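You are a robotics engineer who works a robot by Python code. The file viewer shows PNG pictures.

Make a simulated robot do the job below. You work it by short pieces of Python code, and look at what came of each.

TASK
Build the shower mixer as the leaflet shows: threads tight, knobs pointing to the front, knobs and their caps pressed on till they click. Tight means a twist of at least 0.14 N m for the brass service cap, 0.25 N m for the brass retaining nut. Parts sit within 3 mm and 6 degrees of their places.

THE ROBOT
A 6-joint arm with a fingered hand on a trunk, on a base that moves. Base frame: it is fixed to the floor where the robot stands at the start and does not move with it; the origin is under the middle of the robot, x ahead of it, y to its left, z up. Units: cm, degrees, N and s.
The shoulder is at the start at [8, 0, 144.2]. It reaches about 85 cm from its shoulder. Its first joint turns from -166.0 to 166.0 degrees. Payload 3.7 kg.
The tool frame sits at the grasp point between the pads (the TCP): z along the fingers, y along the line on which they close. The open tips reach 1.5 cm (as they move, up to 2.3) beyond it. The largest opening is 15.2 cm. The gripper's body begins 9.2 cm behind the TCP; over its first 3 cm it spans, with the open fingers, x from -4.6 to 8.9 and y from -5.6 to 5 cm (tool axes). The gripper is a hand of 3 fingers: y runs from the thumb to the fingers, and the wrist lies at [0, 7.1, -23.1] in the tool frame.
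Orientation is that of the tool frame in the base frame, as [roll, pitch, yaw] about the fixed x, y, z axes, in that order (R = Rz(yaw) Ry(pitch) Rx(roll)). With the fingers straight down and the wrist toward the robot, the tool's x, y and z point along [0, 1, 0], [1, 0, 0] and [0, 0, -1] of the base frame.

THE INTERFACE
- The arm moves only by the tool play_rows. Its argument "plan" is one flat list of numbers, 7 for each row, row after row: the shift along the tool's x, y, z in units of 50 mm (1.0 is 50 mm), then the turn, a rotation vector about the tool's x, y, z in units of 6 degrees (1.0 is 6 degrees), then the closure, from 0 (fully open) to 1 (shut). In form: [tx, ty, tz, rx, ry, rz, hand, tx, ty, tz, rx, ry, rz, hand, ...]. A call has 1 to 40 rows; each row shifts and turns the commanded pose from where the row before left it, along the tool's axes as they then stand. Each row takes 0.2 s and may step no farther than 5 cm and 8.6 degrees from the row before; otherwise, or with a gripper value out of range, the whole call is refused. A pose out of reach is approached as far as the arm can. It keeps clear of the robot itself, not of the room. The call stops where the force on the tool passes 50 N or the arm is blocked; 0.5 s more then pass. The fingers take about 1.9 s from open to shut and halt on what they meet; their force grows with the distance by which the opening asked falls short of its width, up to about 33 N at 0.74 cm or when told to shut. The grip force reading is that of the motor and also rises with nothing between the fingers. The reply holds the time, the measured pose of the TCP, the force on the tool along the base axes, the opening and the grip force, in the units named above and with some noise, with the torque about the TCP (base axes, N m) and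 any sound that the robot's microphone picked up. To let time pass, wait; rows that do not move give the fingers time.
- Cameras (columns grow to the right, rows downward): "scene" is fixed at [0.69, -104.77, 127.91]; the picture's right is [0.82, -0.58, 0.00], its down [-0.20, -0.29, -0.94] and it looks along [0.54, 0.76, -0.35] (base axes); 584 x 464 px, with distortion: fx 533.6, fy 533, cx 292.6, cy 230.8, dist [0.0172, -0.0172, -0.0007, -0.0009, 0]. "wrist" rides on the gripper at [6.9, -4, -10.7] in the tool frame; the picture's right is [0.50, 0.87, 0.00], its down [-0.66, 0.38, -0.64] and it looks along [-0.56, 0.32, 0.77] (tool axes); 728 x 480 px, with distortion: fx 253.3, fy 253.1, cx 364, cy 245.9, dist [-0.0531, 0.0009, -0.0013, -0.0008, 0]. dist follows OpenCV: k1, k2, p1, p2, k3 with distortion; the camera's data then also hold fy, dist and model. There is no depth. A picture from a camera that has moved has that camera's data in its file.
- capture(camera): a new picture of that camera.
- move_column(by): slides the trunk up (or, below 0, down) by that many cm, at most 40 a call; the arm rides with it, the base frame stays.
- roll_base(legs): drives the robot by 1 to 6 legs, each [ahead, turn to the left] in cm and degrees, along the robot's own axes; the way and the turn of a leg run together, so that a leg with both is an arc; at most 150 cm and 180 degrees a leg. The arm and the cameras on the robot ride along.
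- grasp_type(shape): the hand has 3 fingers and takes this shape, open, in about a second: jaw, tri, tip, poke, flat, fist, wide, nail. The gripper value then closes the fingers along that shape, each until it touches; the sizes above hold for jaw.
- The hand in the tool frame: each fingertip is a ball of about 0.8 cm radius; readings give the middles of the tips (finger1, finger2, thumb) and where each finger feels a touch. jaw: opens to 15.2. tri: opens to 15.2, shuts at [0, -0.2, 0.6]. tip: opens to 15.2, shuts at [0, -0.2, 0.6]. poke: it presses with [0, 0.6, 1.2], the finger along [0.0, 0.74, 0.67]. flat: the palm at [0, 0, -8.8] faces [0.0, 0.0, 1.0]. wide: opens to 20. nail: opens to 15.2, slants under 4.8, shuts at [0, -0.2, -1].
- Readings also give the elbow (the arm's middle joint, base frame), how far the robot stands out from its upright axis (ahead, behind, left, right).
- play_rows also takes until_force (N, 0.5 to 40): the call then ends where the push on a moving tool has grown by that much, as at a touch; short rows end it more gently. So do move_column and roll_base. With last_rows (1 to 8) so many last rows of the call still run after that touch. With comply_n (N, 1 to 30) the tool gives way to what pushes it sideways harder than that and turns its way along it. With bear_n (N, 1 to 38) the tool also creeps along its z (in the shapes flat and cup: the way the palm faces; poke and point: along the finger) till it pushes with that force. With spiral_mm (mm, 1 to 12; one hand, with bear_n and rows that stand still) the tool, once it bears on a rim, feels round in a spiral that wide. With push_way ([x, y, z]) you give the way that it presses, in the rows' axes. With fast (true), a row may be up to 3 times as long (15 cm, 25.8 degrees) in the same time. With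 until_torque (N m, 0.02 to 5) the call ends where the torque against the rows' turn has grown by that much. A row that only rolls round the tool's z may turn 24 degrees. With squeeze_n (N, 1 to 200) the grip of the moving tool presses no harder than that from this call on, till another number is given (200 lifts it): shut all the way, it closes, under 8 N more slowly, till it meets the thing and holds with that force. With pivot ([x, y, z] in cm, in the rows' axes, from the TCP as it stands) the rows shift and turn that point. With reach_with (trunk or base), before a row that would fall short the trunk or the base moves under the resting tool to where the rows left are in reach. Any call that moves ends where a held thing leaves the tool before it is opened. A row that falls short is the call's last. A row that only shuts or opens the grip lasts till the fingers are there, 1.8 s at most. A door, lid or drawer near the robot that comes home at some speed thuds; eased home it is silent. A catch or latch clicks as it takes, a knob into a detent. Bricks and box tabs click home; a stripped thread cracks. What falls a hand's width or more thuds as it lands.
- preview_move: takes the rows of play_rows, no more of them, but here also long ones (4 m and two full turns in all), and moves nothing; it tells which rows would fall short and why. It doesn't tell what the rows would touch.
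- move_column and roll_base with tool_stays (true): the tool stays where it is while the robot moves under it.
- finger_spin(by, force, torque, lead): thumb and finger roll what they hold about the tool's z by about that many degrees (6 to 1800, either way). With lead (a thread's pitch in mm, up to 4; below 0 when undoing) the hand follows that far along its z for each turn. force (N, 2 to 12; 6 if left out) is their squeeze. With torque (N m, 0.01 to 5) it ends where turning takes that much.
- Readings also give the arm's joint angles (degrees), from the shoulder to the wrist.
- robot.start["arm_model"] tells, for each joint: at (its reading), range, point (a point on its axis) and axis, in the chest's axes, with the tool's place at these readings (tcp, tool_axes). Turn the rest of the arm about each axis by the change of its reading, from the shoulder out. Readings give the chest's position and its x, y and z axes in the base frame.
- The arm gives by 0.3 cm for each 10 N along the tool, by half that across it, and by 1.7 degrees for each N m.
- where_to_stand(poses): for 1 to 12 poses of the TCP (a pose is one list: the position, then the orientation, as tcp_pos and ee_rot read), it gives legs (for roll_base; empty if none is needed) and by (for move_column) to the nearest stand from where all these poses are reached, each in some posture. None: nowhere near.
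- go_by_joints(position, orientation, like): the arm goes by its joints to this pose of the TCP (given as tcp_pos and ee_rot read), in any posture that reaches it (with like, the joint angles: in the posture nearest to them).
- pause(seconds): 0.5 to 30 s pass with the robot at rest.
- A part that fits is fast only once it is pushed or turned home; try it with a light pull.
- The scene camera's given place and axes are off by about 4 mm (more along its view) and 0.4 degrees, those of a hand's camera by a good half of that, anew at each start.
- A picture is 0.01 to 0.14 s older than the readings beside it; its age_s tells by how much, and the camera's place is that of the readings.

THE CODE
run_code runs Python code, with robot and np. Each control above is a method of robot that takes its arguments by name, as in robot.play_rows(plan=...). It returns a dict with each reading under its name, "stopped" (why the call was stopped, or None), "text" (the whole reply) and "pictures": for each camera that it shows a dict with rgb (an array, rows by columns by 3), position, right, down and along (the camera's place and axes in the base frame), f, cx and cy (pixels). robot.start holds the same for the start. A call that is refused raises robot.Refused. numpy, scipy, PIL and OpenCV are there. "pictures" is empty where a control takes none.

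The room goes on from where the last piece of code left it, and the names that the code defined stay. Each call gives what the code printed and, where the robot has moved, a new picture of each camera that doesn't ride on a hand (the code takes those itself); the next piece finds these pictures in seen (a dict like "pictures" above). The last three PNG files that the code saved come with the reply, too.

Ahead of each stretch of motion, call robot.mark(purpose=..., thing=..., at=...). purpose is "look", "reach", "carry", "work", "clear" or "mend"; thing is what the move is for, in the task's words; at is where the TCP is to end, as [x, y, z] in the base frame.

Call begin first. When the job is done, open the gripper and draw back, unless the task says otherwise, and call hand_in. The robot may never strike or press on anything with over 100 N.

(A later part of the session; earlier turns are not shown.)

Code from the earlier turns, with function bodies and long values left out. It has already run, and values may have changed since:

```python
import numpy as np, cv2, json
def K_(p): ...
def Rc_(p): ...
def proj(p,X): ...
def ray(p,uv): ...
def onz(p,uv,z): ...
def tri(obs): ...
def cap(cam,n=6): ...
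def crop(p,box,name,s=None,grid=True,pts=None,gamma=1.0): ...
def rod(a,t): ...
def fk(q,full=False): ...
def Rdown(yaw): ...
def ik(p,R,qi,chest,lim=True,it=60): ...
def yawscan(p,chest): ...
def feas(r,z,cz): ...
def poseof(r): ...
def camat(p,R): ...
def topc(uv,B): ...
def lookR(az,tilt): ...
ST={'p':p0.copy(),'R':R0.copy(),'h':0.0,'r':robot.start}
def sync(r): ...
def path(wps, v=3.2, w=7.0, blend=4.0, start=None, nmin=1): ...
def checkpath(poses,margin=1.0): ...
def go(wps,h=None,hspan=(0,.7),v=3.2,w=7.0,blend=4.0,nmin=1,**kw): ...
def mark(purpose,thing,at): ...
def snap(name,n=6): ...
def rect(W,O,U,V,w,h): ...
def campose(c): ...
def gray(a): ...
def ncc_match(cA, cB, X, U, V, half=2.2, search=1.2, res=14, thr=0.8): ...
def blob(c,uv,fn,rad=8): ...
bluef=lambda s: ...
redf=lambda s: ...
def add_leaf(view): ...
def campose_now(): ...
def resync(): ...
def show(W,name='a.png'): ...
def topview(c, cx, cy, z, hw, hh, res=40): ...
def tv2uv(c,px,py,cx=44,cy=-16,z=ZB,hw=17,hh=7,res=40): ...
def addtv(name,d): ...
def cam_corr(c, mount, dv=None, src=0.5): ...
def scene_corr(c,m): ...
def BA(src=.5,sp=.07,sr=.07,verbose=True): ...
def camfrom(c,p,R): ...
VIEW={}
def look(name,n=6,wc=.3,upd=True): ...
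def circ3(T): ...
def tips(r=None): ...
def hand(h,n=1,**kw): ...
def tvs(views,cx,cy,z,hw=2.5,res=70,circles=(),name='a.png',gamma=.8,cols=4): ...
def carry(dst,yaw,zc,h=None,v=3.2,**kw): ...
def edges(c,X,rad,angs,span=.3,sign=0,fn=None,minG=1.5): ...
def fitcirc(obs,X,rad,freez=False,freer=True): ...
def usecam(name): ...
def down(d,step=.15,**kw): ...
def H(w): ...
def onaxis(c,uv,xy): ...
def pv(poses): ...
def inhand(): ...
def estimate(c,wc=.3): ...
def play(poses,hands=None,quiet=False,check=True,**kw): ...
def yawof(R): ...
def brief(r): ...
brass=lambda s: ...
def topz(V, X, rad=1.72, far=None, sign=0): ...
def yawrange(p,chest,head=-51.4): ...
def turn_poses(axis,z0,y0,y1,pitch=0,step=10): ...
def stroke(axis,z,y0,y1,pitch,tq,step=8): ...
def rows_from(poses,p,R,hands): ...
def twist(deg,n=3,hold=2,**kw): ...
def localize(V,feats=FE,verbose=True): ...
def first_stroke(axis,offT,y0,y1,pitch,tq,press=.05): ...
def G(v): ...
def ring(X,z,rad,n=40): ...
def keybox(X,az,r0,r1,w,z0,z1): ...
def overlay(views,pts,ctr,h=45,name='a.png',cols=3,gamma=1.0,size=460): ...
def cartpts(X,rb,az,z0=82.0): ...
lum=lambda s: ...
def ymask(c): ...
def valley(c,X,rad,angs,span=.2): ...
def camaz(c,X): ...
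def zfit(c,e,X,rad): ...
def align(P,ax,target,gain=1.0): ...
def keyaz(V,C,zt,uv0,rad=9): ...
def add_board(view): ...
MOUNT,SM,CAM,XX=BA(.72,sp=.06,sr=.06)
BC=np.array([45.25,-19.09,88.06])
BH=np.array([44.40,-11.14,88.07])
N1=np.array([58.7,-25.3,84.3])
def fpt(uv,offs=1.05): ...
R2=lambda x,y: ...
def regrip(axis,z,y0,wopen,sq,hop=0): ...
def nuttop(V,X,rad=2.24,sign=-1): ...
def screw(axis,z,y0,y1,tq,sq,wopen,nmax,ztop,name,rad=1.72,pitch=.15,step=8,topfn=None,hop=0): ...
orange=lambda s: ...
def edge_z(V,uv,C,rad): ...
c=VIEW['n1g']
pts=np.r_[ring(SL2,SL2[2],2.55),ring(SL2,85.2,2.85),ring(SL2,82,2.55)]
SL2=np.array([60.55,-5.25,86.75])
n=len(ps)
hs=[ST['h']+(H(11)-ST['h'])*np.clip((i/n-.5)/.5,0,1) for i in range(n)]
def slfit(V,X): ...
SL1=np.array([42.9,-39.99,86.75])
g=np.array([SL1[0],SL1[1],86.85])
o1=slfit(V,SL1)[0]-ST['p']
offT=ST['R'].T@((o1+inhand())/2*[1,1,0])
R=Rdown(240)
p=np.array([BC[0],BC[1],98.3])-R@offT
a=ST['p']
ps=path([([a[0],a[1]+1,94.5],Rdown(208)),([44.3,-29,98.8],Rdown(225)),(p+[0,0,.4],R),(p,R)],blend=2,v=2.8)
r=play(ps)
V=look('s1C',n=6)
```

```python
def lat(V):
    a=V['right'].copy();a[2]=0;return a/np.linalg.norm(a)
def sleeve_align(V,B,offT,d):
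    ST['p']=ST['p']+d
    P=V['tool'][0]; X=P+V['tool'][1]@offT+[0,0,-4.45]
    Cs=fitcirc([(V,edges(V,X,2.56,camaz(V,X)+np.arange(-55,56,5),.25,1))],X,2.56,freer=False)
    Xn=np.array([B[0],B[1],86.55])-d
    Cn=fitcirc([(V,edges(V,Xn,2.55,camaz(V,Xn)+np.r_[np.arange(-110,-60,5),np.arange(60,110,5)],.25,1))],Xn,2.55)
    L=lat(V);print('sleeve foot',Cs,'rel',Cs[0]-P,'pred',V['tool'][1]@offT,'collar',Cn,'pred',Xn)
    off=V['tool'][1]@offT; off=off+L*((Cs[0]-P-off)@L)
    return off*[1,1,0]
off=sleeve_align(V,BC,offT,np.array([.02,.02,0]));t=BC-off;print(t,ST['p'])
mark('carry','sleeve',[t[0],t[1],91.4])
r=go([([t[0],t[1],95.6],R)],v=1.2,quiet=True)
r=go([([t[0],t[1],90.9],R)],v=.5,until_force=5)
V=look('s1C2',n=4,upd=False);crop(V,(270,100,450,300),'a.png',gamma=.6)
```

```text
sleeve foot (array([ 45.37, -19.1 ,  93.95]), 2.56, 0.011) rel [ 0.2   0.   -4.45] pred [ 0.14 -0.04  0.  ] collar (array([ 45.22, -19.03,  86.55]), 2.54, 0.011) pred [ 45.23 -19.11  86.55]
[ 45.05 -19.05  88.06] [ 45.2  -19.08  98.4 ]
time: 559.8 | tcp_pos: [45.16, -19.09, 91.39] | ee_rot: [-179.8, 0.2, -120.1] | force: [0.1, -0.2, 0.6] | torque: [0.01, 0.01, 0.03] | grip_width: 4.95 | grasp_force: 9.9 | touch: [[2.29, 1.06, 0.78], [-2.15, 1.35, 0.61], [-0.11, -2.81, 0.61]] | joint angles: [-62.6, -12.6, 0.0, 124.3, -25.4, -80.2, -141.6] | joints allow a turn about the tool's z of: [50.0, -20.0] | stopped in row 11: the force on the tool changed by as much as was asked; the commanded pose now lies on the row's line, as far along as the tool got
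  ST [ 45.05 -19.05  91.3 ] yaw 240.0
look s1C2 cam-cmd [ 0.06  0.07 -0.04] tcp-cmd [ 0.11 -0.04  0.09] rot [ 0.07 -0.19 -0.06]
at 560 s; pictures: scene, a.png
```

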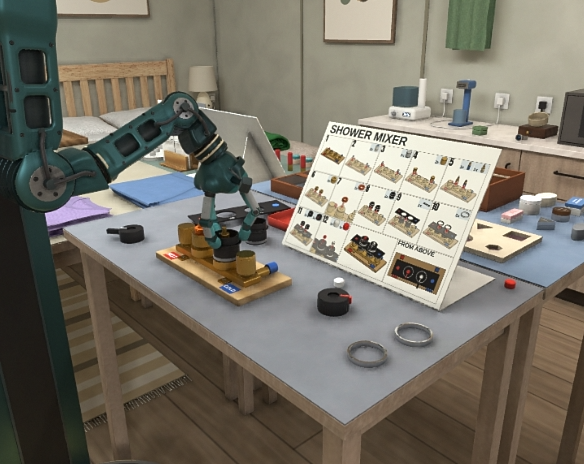

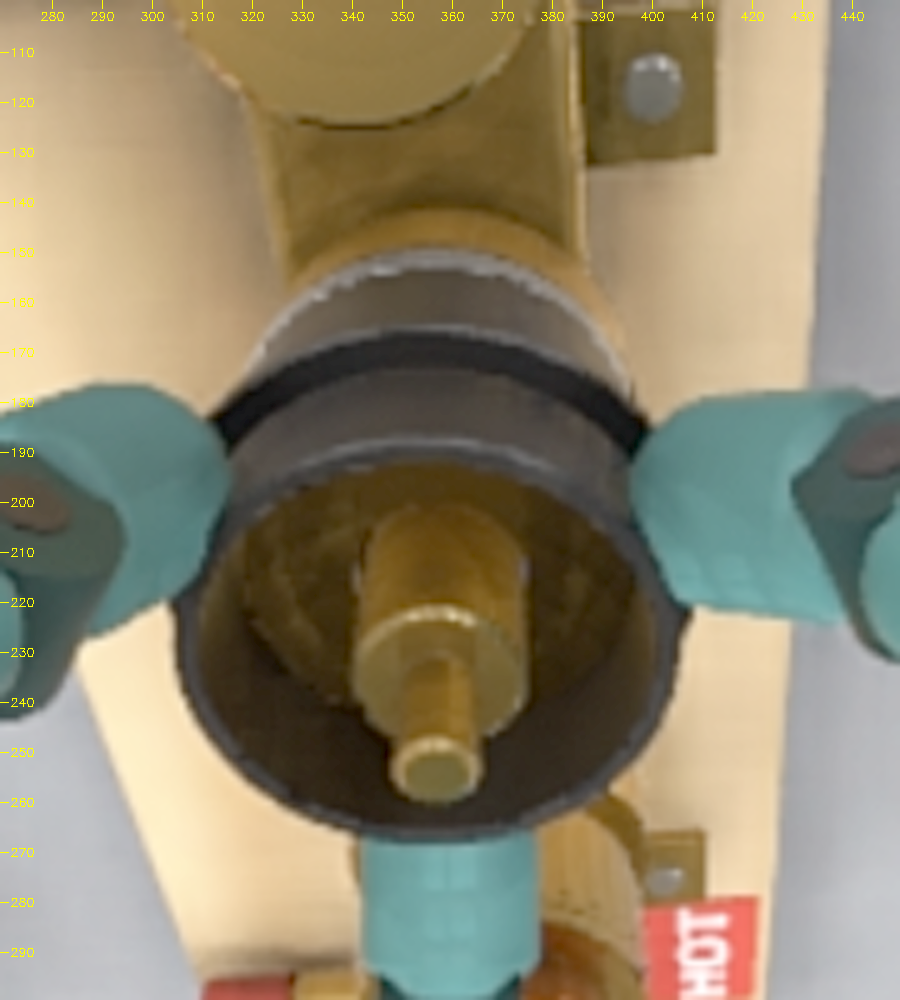

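```python
mark('clear','sleeve',ST['p']+[0,0,4])
hand(H(6.6),quiet=True)
g=np.array([SL2[0],SL2[1],86.85]);a=ST['p'].copy()
ps=path([(a+[0,0,4.6],ST['R']),([53,-12,95.5],Rdown(238)),([g[0],g[1],92],Rdown(235)),(g,Rdown(235))],blend=1.8);print(checkpath(ps));pv(ps)
mark('reach','sleeve',g)
r=play(ps)
V=look('s2g',n=4);C=slfit(V,SL2);print(C,ST['p'])
crop(V,(270,130,450,300),'b.png',gamma=.6)
assert np.linalg.norm((C[0]-ST['p'])[:2])<.45
g=np.array([C[0][0],C[0][1],86.85])
r=play([(g,ST['R'])]*2,[ST['h'],1],squeeze_n=10,check=False);tips()
V=look('s2c',n=4)
o1=slfit(V,C[0])[0]-ST['p'];print(o1,inhand())
offT=ST['R'].T@((o1+inhand())/2*[1,1,0])
R=Rdown(246);p=np.array([BH[0],BH[1],98.3])-R@offT
a=ST['p'];ps=path([([a[0]-.5,a[1],95.5],ST['R']),([52,-8,98.9],Rdown(243)),(p+[0,0,.4],R),(p,R)],blend=2,v=2.8);print(checkpath(ps));pv(ps)
mark('carry','sleeve',p)
r=play(ps);tips()
V=look('s2H',n=6);crop(V,(270,100,450,300),'a.png',gamma=.6);d=localize(V)
```

```text
(np.float64(16.4), (1, array([ -63.,  -11.,  131.,  -25.,  -88., -145.])))
preview: every row is in reach
time: 563.6 | tcp_pos: [60.67, -5.23, 86.95] | ee_rot: [179.8, -0.1, -125.3] | force: [0.4, 0.1, -0.6] | torque: [-0.01, 0.01, 0.02] | grip_width: 6.69 | grasp_force: 0.0 | joint angles: [-78.0, 20.4, 0.0, 74.3, -35.5, -76.2, -115.4] | joints allow a turn about the tool's z of: [90.0, -40.0]
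  ST [60.55 -5.25 86.85] yaw 235.0
look s2g cam-cmd [ 0.02 -0.04 -0.15] tcp-cmd [0.12 0.02 0.1 ] rot [ 0.06  0.17 -0.16]
(array([60.44, -5.23, 86.75]), 2.55, 0.007) [60.58 -5.26 86.79]
time: 565.4 | tcp_pos: [60.58, -5.29, 87.09] | ee_rot: [179.8, 0.0, -125.3] | force: [0.3, -0.1, -0.9] | torque: [0.01, -0.01, 0.01] | grip_width: 4.77 | grasp_force: 10.2 | touch: [[2.19, 1.28, 0.48], [-2.06, 1.14, 0.6], [0.07, -2.46, 0.49]] | joint angles: [-78.0, 20.1, 0.0, 74.9, -35.5, -76.5, -115.6] | joints allow a turn about the tool's z of: [100.0, -40.0]
  ST [60.44 -5.23 86.85] yaw 234.8
tips [[2.75, 1.58, 0.52], [-2.61, 1.51, 0.61], [-0.04, -3.14, 0.49]] centre [ 0.09 -0.03] dia 4.62
look s2c cam-cmd [ 0.1  -0.23  0.12] tcp-cmd [ 0.14 -0.06  0.24] rot [ 0.03  0.03 -0.07]
[-0.01  0.11 -0.21] [-0.07 -0.06  0.  ]
(np.float64(13.5), (10, array([ -81.,   -5.,  133.,  -32., -100., -140.])))
preview: every row is in reach
time: 568.1 | tcp_pos: [44.38, -11.06, 98.39] | ee_rot: [179.8, -0.2, -114.1] | force: [-0.1, 0.0, -0.6] | torque: [0.01, 0.01, -0.01] | grip_width: 4.71 | grasp_force: 10.0 | touch: [[2.22, 1.19, 0.58], [-2.2, 1.15, 0.64], [-0.04, -2.55, 0.6]] | joint angles: [-81.4, -4.9, 0.0, 133.5, -31.9, -100.6, -140.2] | joints allow a turn about the tool's z of: [20.0, -30.0]
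  ST [ 44.44 -11.15  98.3 ] yaw 246.0
tips [[2.67, 1.51, 0.54], [-2.61, 1.51, 0.61], [0.01, -3.07, 0.64]] centre [ 0.03 -0.02] dia 4.5
look s2H cam-cmd [-0.04  0.03 -0.06] tcp-cmd [-0.06  0.09  0.09] rot [-0.05  0.14 -0.02]
localize []
at 568 s; pictures: scene, b.png, a.png
```

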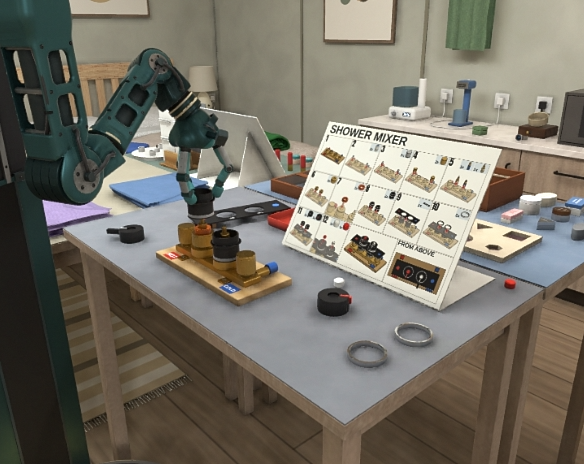

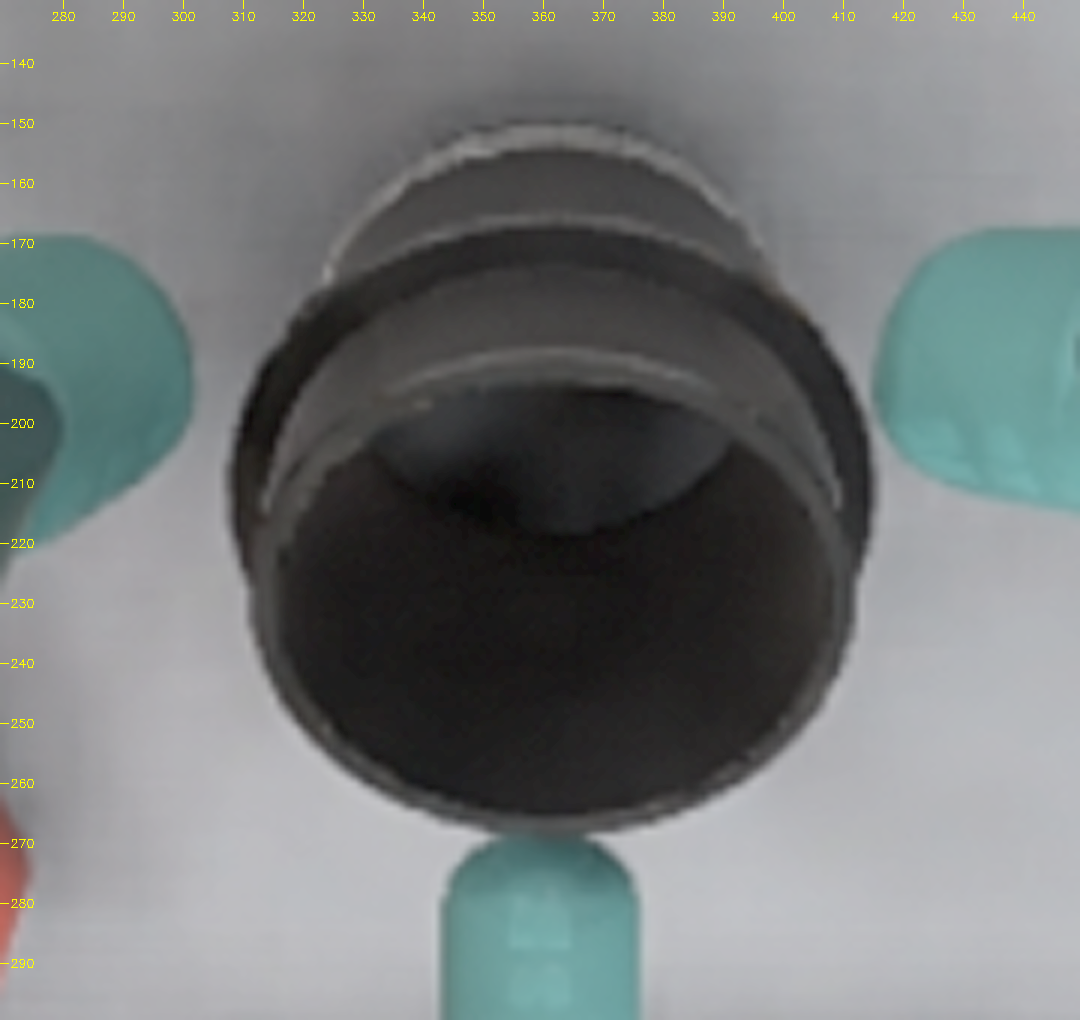

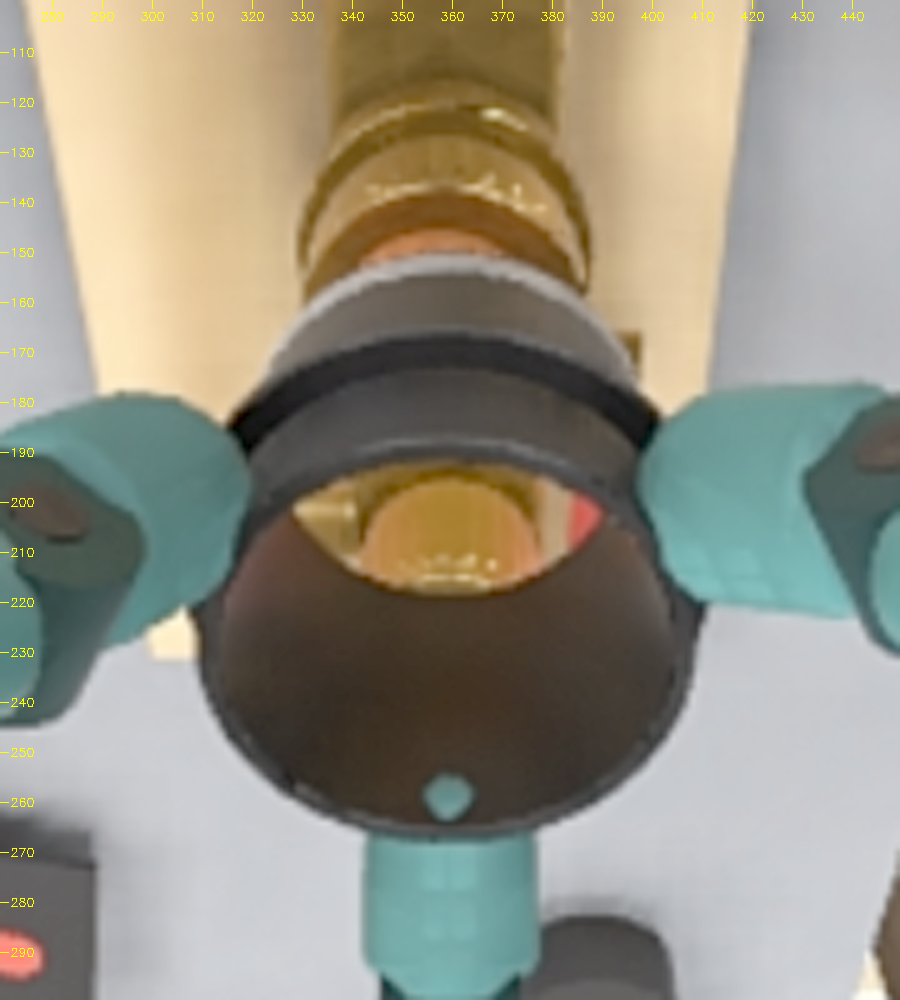

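```python
import inspect
print(ST['p'], yawof(ST['R']), ST['h'])
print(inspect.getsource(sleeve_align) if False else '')
off=sleeve_align(V,BH,offT,d); t=BH-off
print(off,t,offT,d)
print([k for k in VIEW.keys()])
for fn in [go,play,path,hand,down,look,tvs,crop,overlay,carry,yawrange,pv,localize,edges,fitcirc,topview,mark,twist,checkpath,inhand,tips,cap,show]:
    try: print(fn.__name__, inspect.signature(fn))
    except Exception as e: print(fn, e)
```

```text
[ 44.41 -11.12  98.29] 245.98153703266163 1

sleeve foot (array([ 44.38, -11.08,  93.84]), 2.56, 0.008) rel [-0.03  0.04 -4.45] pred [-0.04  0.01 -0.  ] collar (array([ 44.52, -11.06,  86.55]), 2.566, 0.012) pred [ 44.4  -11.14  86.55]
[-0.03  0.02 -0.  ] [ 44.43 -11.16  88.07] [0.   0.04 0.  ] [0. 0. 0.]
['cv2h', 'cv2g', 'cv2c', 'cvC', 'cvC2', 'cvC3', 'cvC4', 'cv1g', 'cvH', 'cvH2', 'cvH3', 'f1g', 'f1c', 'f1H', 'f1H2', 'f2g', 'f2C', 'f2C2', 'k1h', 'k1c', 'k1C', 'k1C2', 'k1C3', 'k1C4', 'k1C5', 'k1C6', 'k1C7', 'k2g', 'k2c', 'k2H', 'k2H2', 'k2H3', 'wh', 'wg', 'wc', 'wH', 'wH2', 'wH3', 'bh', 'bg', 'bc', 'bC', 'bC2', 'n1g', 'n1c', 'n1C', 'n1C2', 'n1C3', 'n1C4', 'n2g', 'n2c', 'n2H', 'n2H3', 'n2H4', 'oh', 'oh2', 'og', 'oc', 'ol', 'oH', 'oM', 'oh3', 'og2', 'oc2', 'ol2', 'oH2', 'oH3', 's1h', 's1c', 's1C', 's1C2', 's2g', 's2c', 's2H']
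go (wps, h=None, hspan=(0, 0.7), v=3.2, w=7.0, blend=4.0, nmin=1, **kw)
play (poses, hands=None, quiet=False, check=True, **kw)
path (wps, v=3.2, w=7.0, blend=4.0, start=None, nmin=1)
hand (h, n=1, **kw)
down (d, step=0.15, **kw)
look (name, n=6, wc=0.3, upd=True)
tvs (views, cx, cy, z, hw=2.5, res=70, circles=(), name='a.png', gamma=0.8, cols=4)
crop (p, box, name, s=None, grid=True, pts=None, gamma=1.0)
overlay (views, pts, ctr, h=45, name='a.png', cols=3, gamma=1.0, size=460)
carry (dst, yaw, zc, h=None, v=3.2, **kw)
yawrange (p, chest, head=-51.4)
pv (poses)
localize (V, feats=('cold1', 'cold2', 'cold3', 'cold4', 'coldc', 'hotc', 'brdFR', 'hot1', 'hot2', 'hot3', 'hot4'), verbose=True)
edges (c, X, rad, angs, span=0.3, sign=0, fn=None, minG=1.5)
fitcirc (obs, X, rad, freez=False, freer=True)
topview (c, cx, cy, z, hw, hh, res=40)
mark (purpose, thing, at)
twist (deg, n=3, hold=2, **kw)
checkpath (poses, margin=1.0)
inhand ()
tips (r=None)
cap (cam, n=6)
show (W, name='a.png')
at 568 s; pictures: none, as the robot has not moved
```

```python
t=np.array([44.46,-11.14,0])
mark('carry','left sleeve',[t[0],t[1],91.3])
go([([t[0],t[1],95.6],R)],v=1.2)
r=go([([t[0],t[1],90.9],R)],v=.5,until_force=5)
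V=look('s2H2'); show(V)
```

```text
time: 569.4 | tcp_pos: [44.34, -11.08, 95.63] | ee_rot: [-179.6, 0.1, -114.1] | force: [-0.3, 0.3, 0.0] | torque: [0.02, -0.03, 0.02] | grip_width: 4.71 | grasp_force: 9.7 | touch: [[2.21, 1.25, 0.5], [-2.09, 1.22, 0.61], [0.01, -2.51, 0.48]] | joint angles: [-81.4, -7.5, 0.0, 129.4, -31.6, -94.3, -136.4] | joints allow a turn about the tool's z of: [30.0, -30.0]
  ST [ 44.46 -11.14  95.6 ] yaw 246.0
time: 572.1 | tcp_pos: [44.51, -11.1, 91.48] | ee_rot: [-179.5, 0.0, -114.1] | force: [0.3, 0.0, 3.0] | torque: [-0.01, 0.01, 0.0] | grip_width: 4.71 | grasp_force: 9.9 | touch: [[2.16, 1.28, 0.59], [-2.11, 1.18, 0.64], [0.0, -2.53, 0.6]] | joint angles: [-81.3, -9.9, 0.0, 122.2, -31.6, -86.1, -131.5] | joints allow a turn about the tool's z of: [40.0, -30.0] | stopped in row 11: the force on the tool changed by as much as was asked; the commanded pose now lies on the row's line, as far along as the tool got
  ST [ 44.46 -11.14  91.49] yaw 246.0
look s2H2 cam-cmd [ 0.02 -0.02  0.02] tcp-cmd [ 0.05  0.04 -0.01] rot [-0.03 -0.34 -0.08]
at 572 s; pictures: scene, a.png
```

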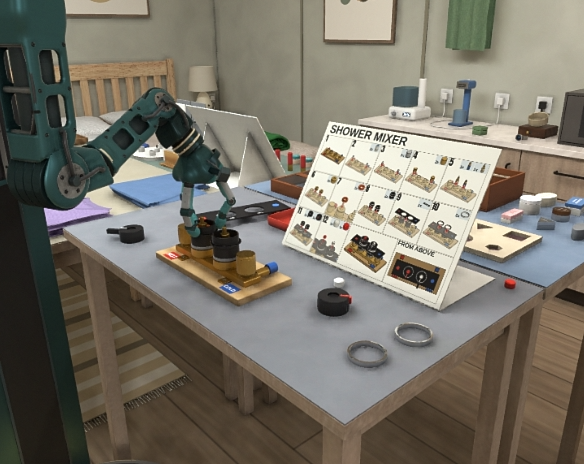

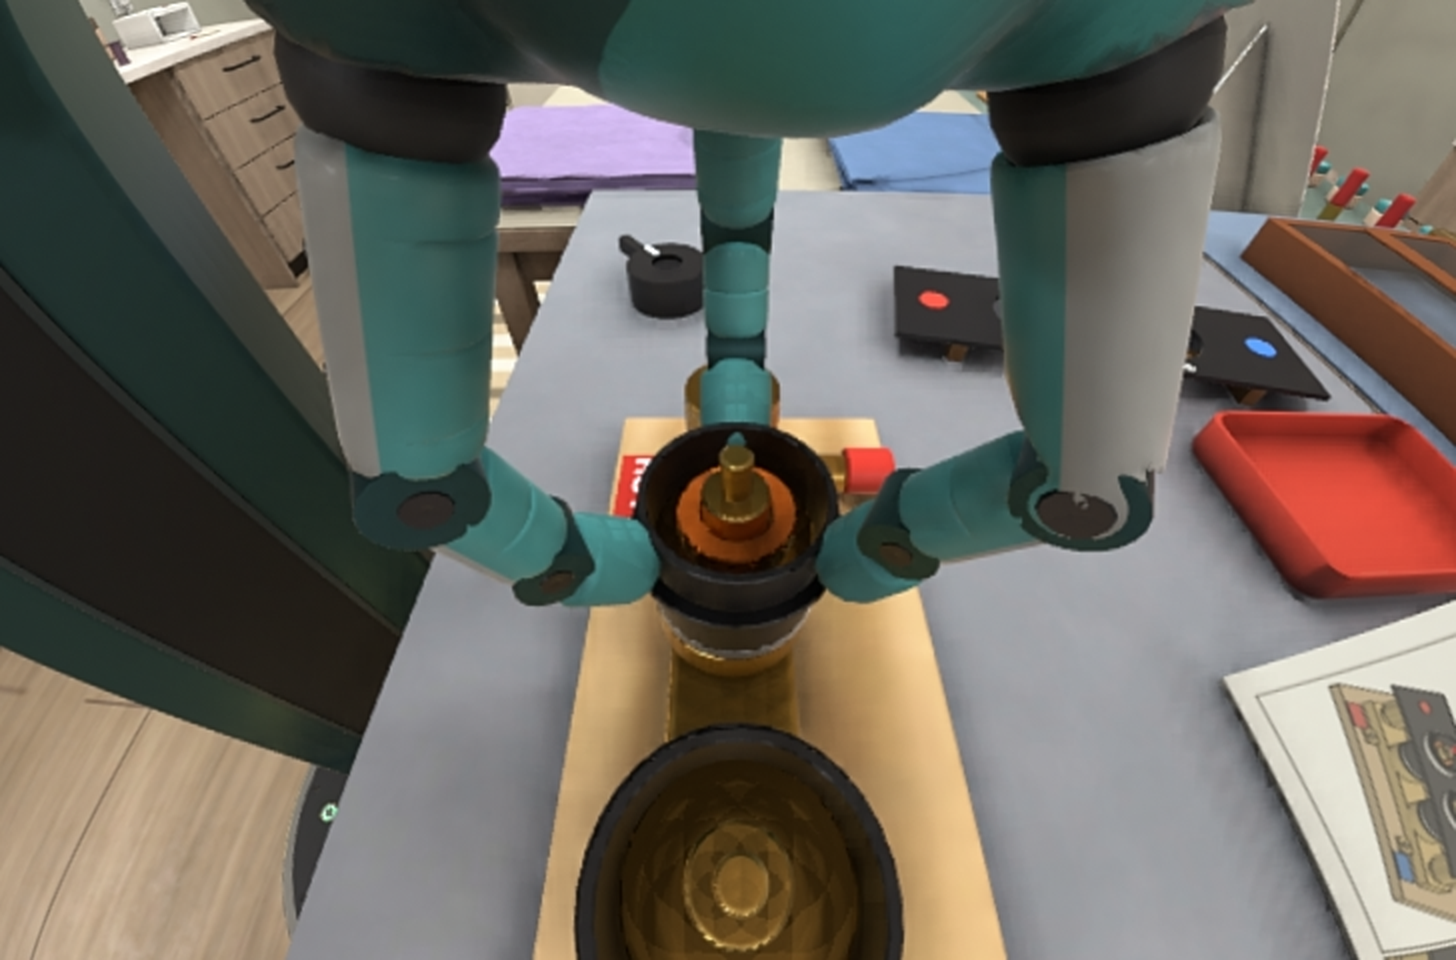

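```python
S=scene_corr(cap('scene',10),SM)
crop(S,(160,200,290,300),'a.png',gamma=0.7)
crop(V,(300,190,440,370),'b.png',gamma=0.7)
crop(G('s1C2'),(300,190,440,370),'c.png',gamma=0.7)
```

```text
at 572 s; pictures: a.png, b.png, c.png
```

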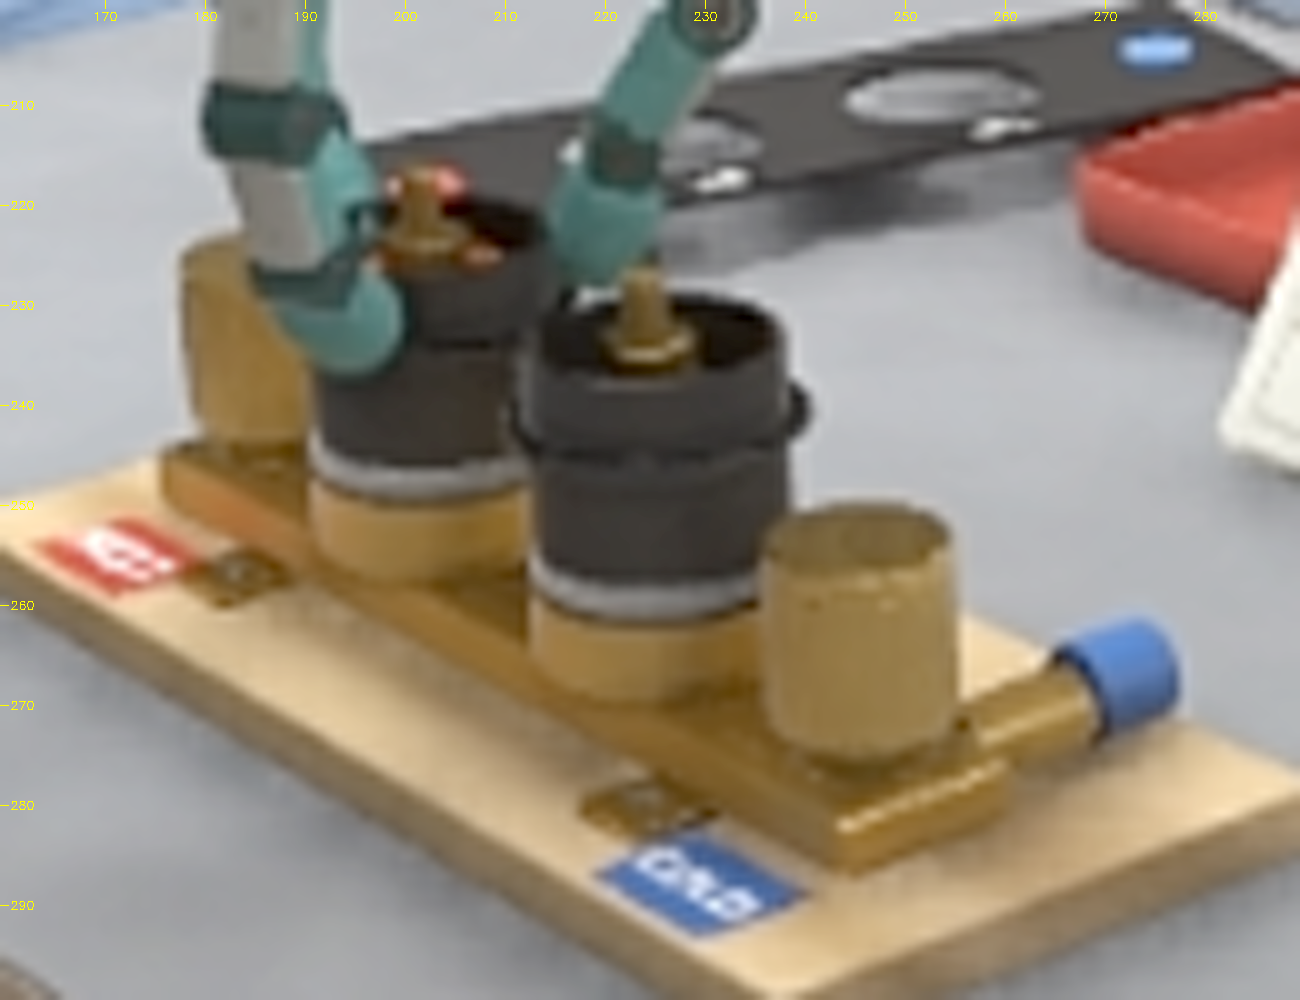

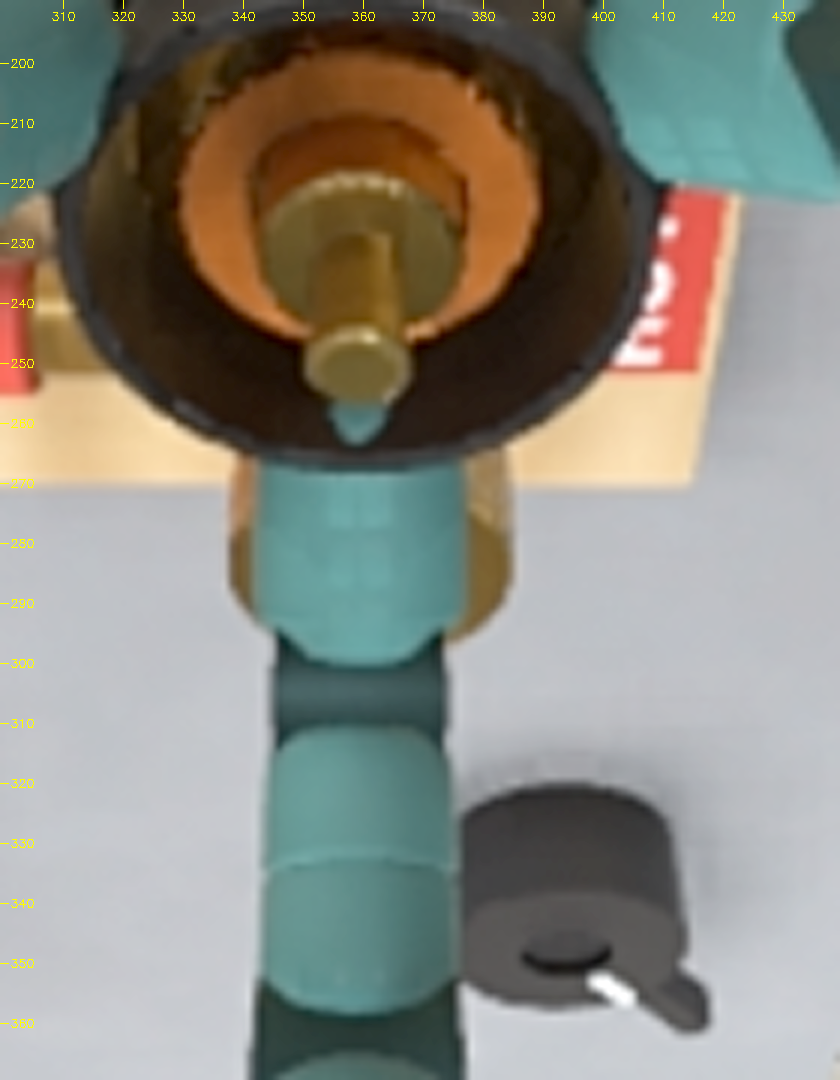

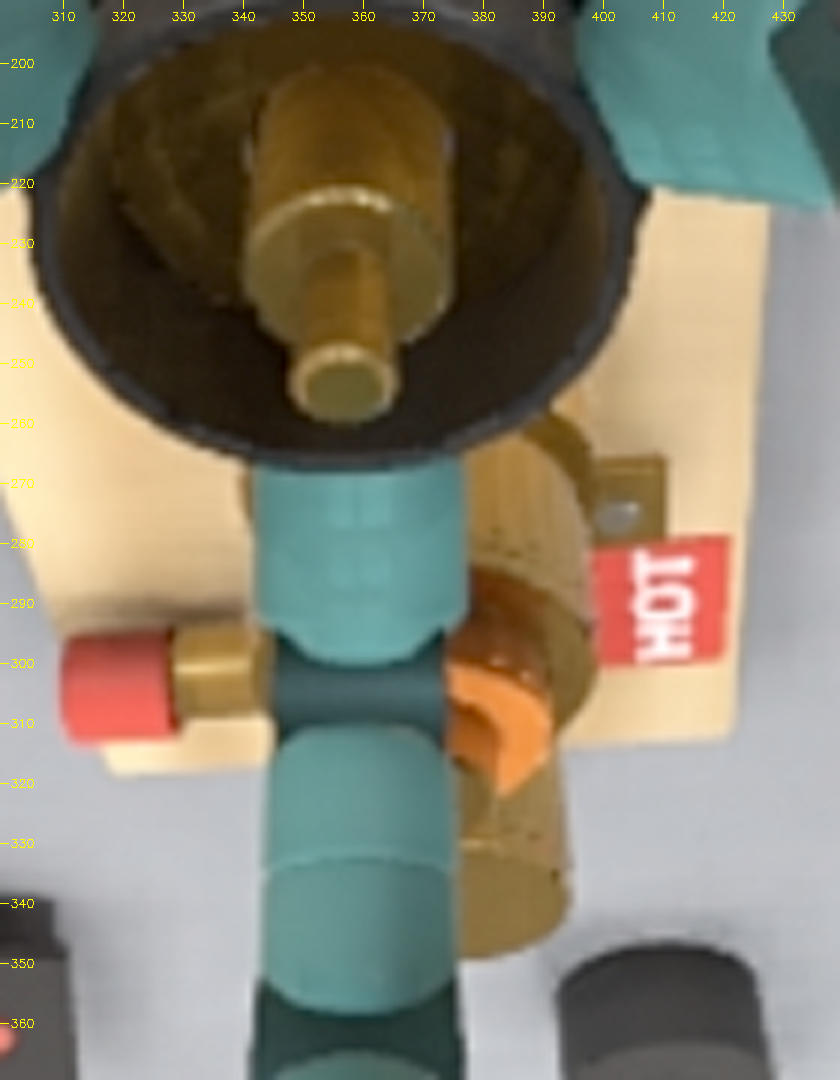

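```python
from PIL import Image
ims=[]
for n in ['wh','oM','oh3','k2H','cvH','wH','s2H','s2H2']:
    T=topview(G(n),66,10,83.75,17,9,res=22)
    ims.append(np.array(T) if not isinstance(T,np.ndarray) else T)
print([i.shape for i in ims])
```

```text
[(396, 748, 3), (396, 748, 3), (396, 748, 3), (396, 748, 3), (396, 748, 3), (396, 748, 3), (396, 748, 3), (396, 748, 3)]
at 572 s; pictures: none, as the robot has not moved
```

```python
rows=[np.hstack(ims[i:i+2]) for i in range(0,8,2)]
M=np.vstack(rows).astype(float)
M=(255*(M/255)**0.7).astype(np.uint8)
Image.fromarray(M).save('a.png')
```

```text
at 572 s; pictures: a.png
```

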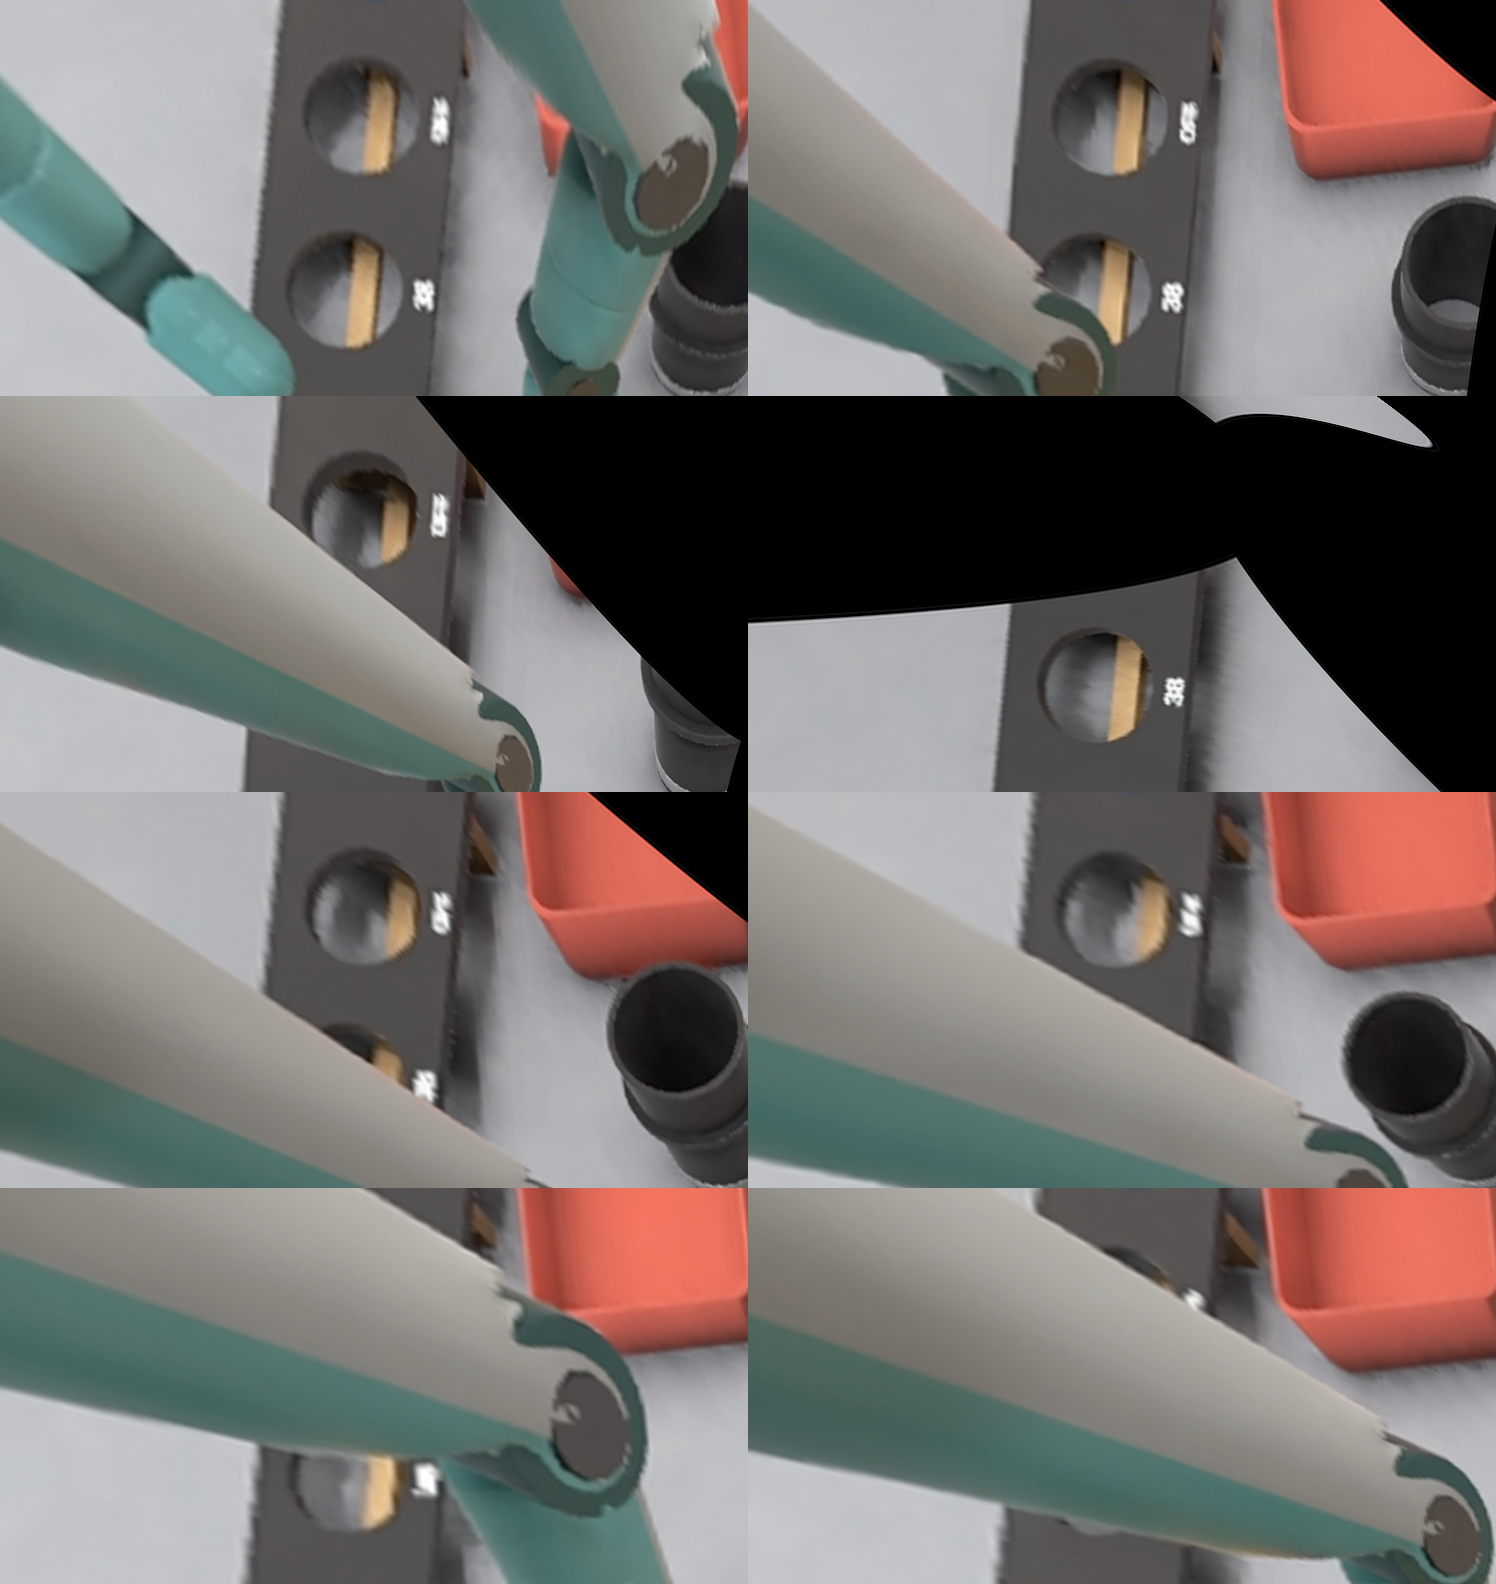

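```python
ims=[topview(G(n),66,10,83.75,7.5,17,res=30) for n in ['wh','oM','oh3']]+[topview(S,66,10,83.75,7.5,17,res=30)]
M=np.hstack(ims).astype(float); M=(255*(M/255)**0.7).astype(np.uint8)
Image.fromarray(M).save('a.png')
for n in ['wh','oM','oh3','k2H','cvH','wH','s2H','s2H2','s2g','s2c','og2','ol2','wg','wc']:
    print(n,np.round(G(n)['position'],1) if 'position' in G(n) else G(n).keys())
```

```text
wh [ 43.2  -0.9 103.1]
oM [ 45.6  -2.6 104.1]
oh3 [45.7 -3.5 95.3]
k2H [ 49.4  -9.8 103.2]
cvH [ 44.2 -12.4 100.7]
wH [ 45.5 -19.  105.1]
s2H [ 45.1 -18.9 108.6]
s2H2 [ 45.  -19.  101.8]
s2g [ 59.7 -13.1  97.1]
s2c [ 59.6 -13.2  97.3]
og2 [45.7 -3.5 92. ]
ol2 [45.6 -3.5 95.1]
wg [40.8  3.6 98.2]
wc [40.9  3.6 98.2]
at 572 s; pictures: a.png
```

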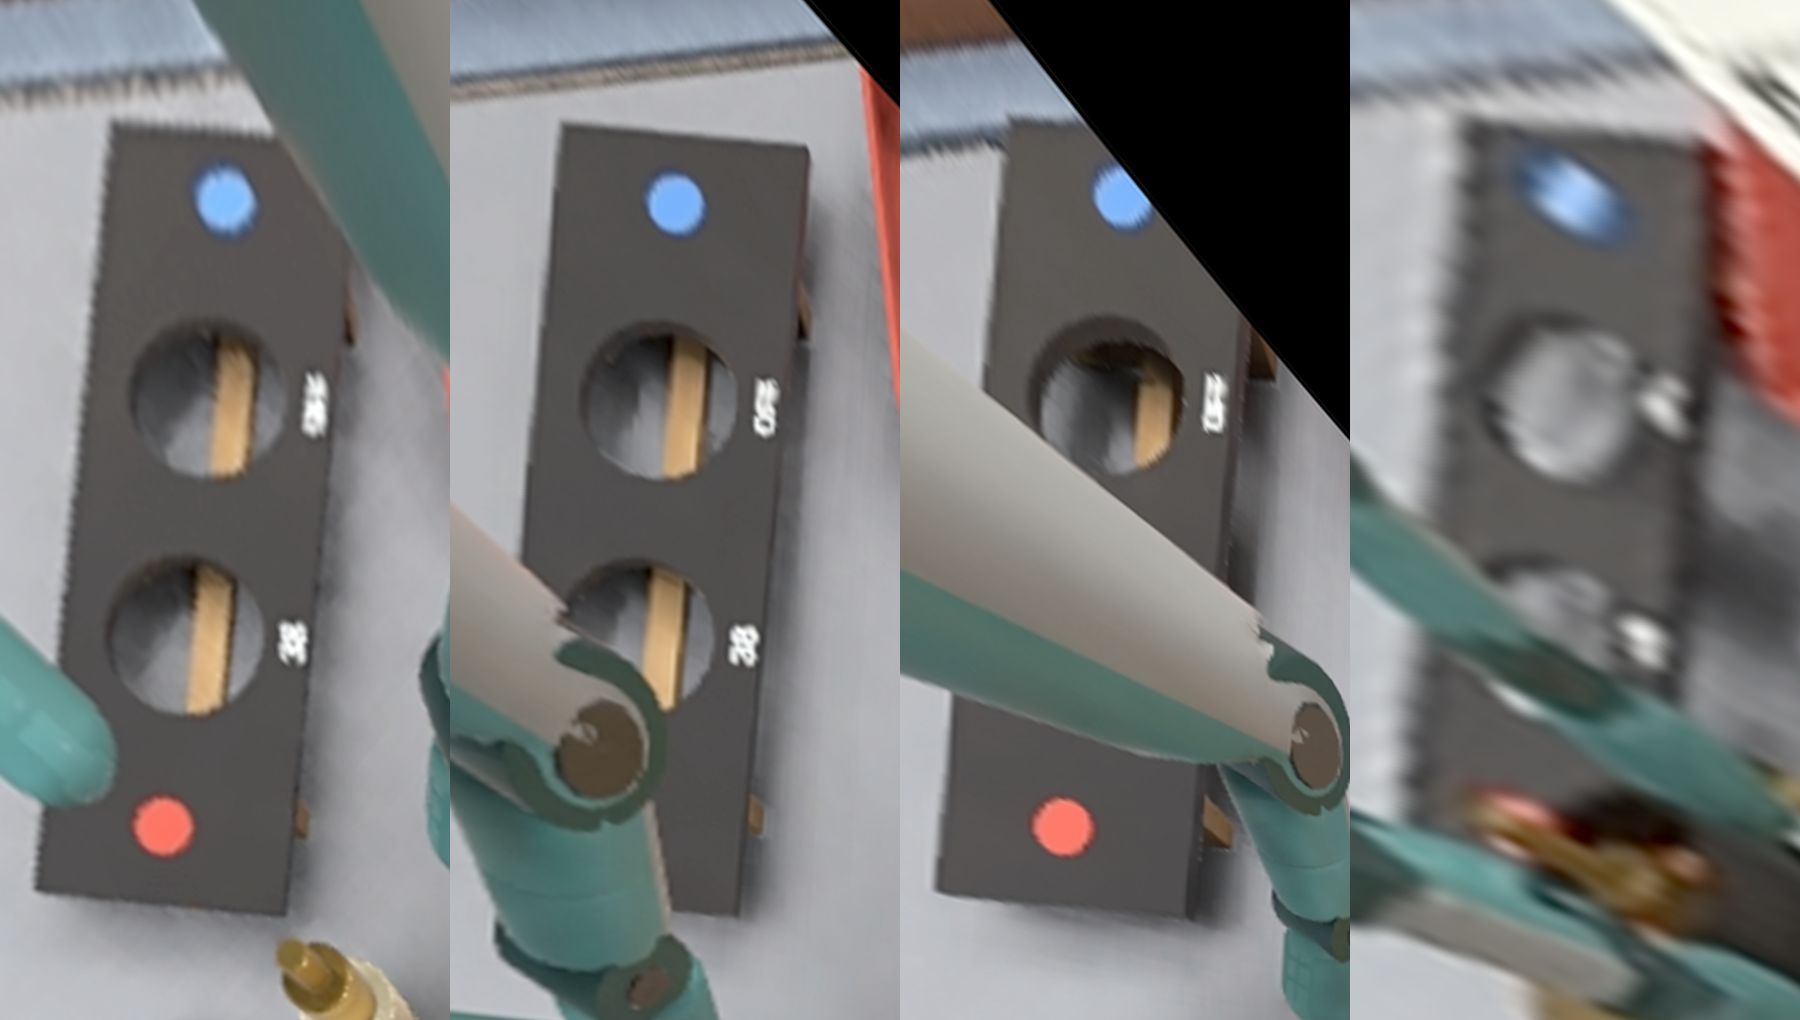

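```python
r=ST['r']; print({k:v for k,v in r.items() if k not in('pictures','text')})
print(robot.start['arm_model'])
```

```text
{'stopped': "stopped in row 11: the force on the tool changed by as much as was asked; the commanded pose now lies on the row's line, as far along as the tool got", 'time': 572.1, 'tcp_pos': [44.51, -11.1, 91.48], 'ee_rot': [-179.5, 0.0, -114.1], 'force': [0.3, 0.0, 3.0], 'torque': [-0.01, 0.01, 0.0], 'grip_width': 4.71, 'grasp_force': 9.9, 'shape': 'tip', 'fingertips': [[2.71, 1.64, 0.59], [-2.61, 1.51, 0.61], [0.01, -3.07, 0.64]], 'touch': [[2.16, 1.28, 0.59], [-2.11, 1.18, 0.64], [0.0, -2.53, 0.6]], 'joint angles': [-81.3, -9.9, 0.0, 122.2, -31.6, -86.1, -131.5], 'elbow': [15.5, -21.09, 107.82], "joints allow a turn about the tool's z of": [40.0, -30.0], 'trunk travel left (down, up)': [-78.2, 5.8], 'robot x, y, heading': [12.81, -13.46, -51.4], 'stands out': [27.3, 26.8, 31.3, 30.4], 'chest position': [12.75, -13.37, 142.1], 'chest axes': [[0.6214, -0.7835, 0.0001], [0.7835, 0.6214, 0.0], [-0.0001, 0.0001, 1.0]], 'stopped in row 11': "the force on the tool changed by as much as was asked; the commanded pose now lies on the row's line, as far along as the tool got"}
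{'at': [69.06, 36.85, 0.0, 66.79, -40.99, -113.83, -82.8], 'range': [[-164.0, 164.0], [-66.0, 124.0], [0.0, 0.0], [2.0, 147.0], [-164.0, 164.0], [-115.0, 55.0], [-172.0, 172.0]], 'point': [[8.0, 0.02, 9.83], [8.0, 0.02, 0.01], [10.2, -5.71, -8.19], [16.32, -21.72, -25.2], [19.52, -30.09, -26.63], [25.7, -46.24, -22.43], [21.2, -46.24, -27.79]], 'axis': [[0.0, -0.0002, -1.0], [-0.934, -0.3574, 0.0001], [0.0, 0.0, 0.0], [-0.934, -0.3574, 0.0001], [0.3473, -0.9076, 0.236], [-0.7602, -0.1251, 0.6375], [-0.6426, 0.0001, -0.7662]], 'slides': [False, False, False, False, False, False, False], 'tcp': [18.64, -46.24, -45.49], 'tool_axes': [[0.0002, 1.0, -0.0001], [1.0, -0.0002, 0.0003], [0.0003, -0.0001, -1.0]]}
at 572 s; pictures: none, as the robot has not moved
```

```python
import dis
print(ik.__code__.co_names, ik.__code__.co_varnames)
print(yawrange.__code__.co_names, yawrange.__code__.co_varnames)
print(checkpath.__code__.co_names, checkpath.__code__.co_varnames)
for tz in [142.1,139,137,135]:
    ch=np.array([12.75,-13.37,tz])
    print('trunk',tz)
    for p in [(65.96,12.57,84.2),(65.96,12.57,90),(46.45,-14.94,95),(46.45,-14.94,90.6),(44.4,-11.1,96)]:
        try: print('  ',p,yawrange(np.array(p),ch))
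        except Exception as e: print('  err',e)
```

```text
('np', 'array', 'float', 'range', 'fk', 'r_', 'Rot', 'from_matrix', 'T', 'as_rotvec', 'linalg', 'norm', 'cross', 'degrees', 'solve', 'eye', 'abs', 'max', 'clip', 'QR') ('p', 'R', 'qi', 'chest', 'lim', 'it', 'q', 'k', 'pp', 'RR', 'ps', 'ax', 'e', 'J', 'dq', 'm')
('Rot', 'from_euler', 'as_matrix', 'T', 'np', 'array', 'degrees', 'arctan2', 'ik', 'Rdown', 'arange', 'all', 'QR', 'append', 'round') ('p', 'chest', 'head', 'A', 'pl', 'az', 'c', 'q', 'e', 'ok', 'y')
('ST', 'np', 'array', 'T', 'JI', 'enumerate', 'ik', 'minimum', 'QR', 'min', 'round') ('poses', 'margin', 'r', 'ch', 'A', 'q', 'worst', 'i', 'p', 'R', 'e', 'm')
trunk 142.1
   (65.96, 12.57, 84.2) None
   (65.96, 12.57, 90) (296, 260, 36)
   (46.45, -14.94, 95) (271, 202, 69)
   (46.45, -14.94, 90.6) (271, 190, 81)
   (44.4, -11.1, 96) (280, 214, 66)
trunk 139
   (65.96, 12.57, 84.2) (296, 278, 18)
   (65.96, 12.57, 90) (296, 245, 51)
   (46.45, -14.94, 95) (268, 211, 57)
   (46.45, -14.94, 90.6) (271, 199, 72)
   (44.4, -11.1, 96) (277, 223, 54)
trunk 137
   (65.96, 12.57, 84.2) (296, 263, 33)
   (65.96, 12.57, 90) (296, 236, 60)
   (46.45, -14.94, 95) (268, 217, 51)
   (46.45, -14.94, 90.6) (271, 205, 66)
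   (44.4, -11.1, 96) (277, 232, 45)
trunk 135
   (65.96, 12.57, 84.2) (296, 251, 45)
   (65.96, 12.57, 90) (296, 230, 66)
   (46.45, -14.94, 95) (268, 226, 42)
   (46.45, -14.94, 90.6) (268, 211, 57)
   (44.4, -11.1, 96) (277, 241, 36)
at 572 s; pictures: none, as the robot has not moved
```

```python
PCEN=np.array([65.82,10.97]); PAZ=-5.75
def uv(a): return np.array([np.cos(np.radians(a)),np.sin(np.radians(a))])
psi=PAZ+300
g=PCEN+1.63*uv(PAZ+90); print(g,psi)
R=Rdown(246); Rp=Rdown(psi)
p0=ST['p'].copy()
wps=[([p0[0],p0[1],96.6],R),([55,1,96.0],Rdown(272)),([g[0],g[1],92.0],Rp)]
poses=path(wps,v=3.2)
print(len(poses),checkpath(poses)); print(pv(poses))
```

```text
[65.98 12.59] 294.25
13 (np.float64(5.9), (12, array([ -87.,   41.,   50.,   -9.,  -51., -166.])))
preview: every row is in reach
True
at 572 s; pictures: scene
```

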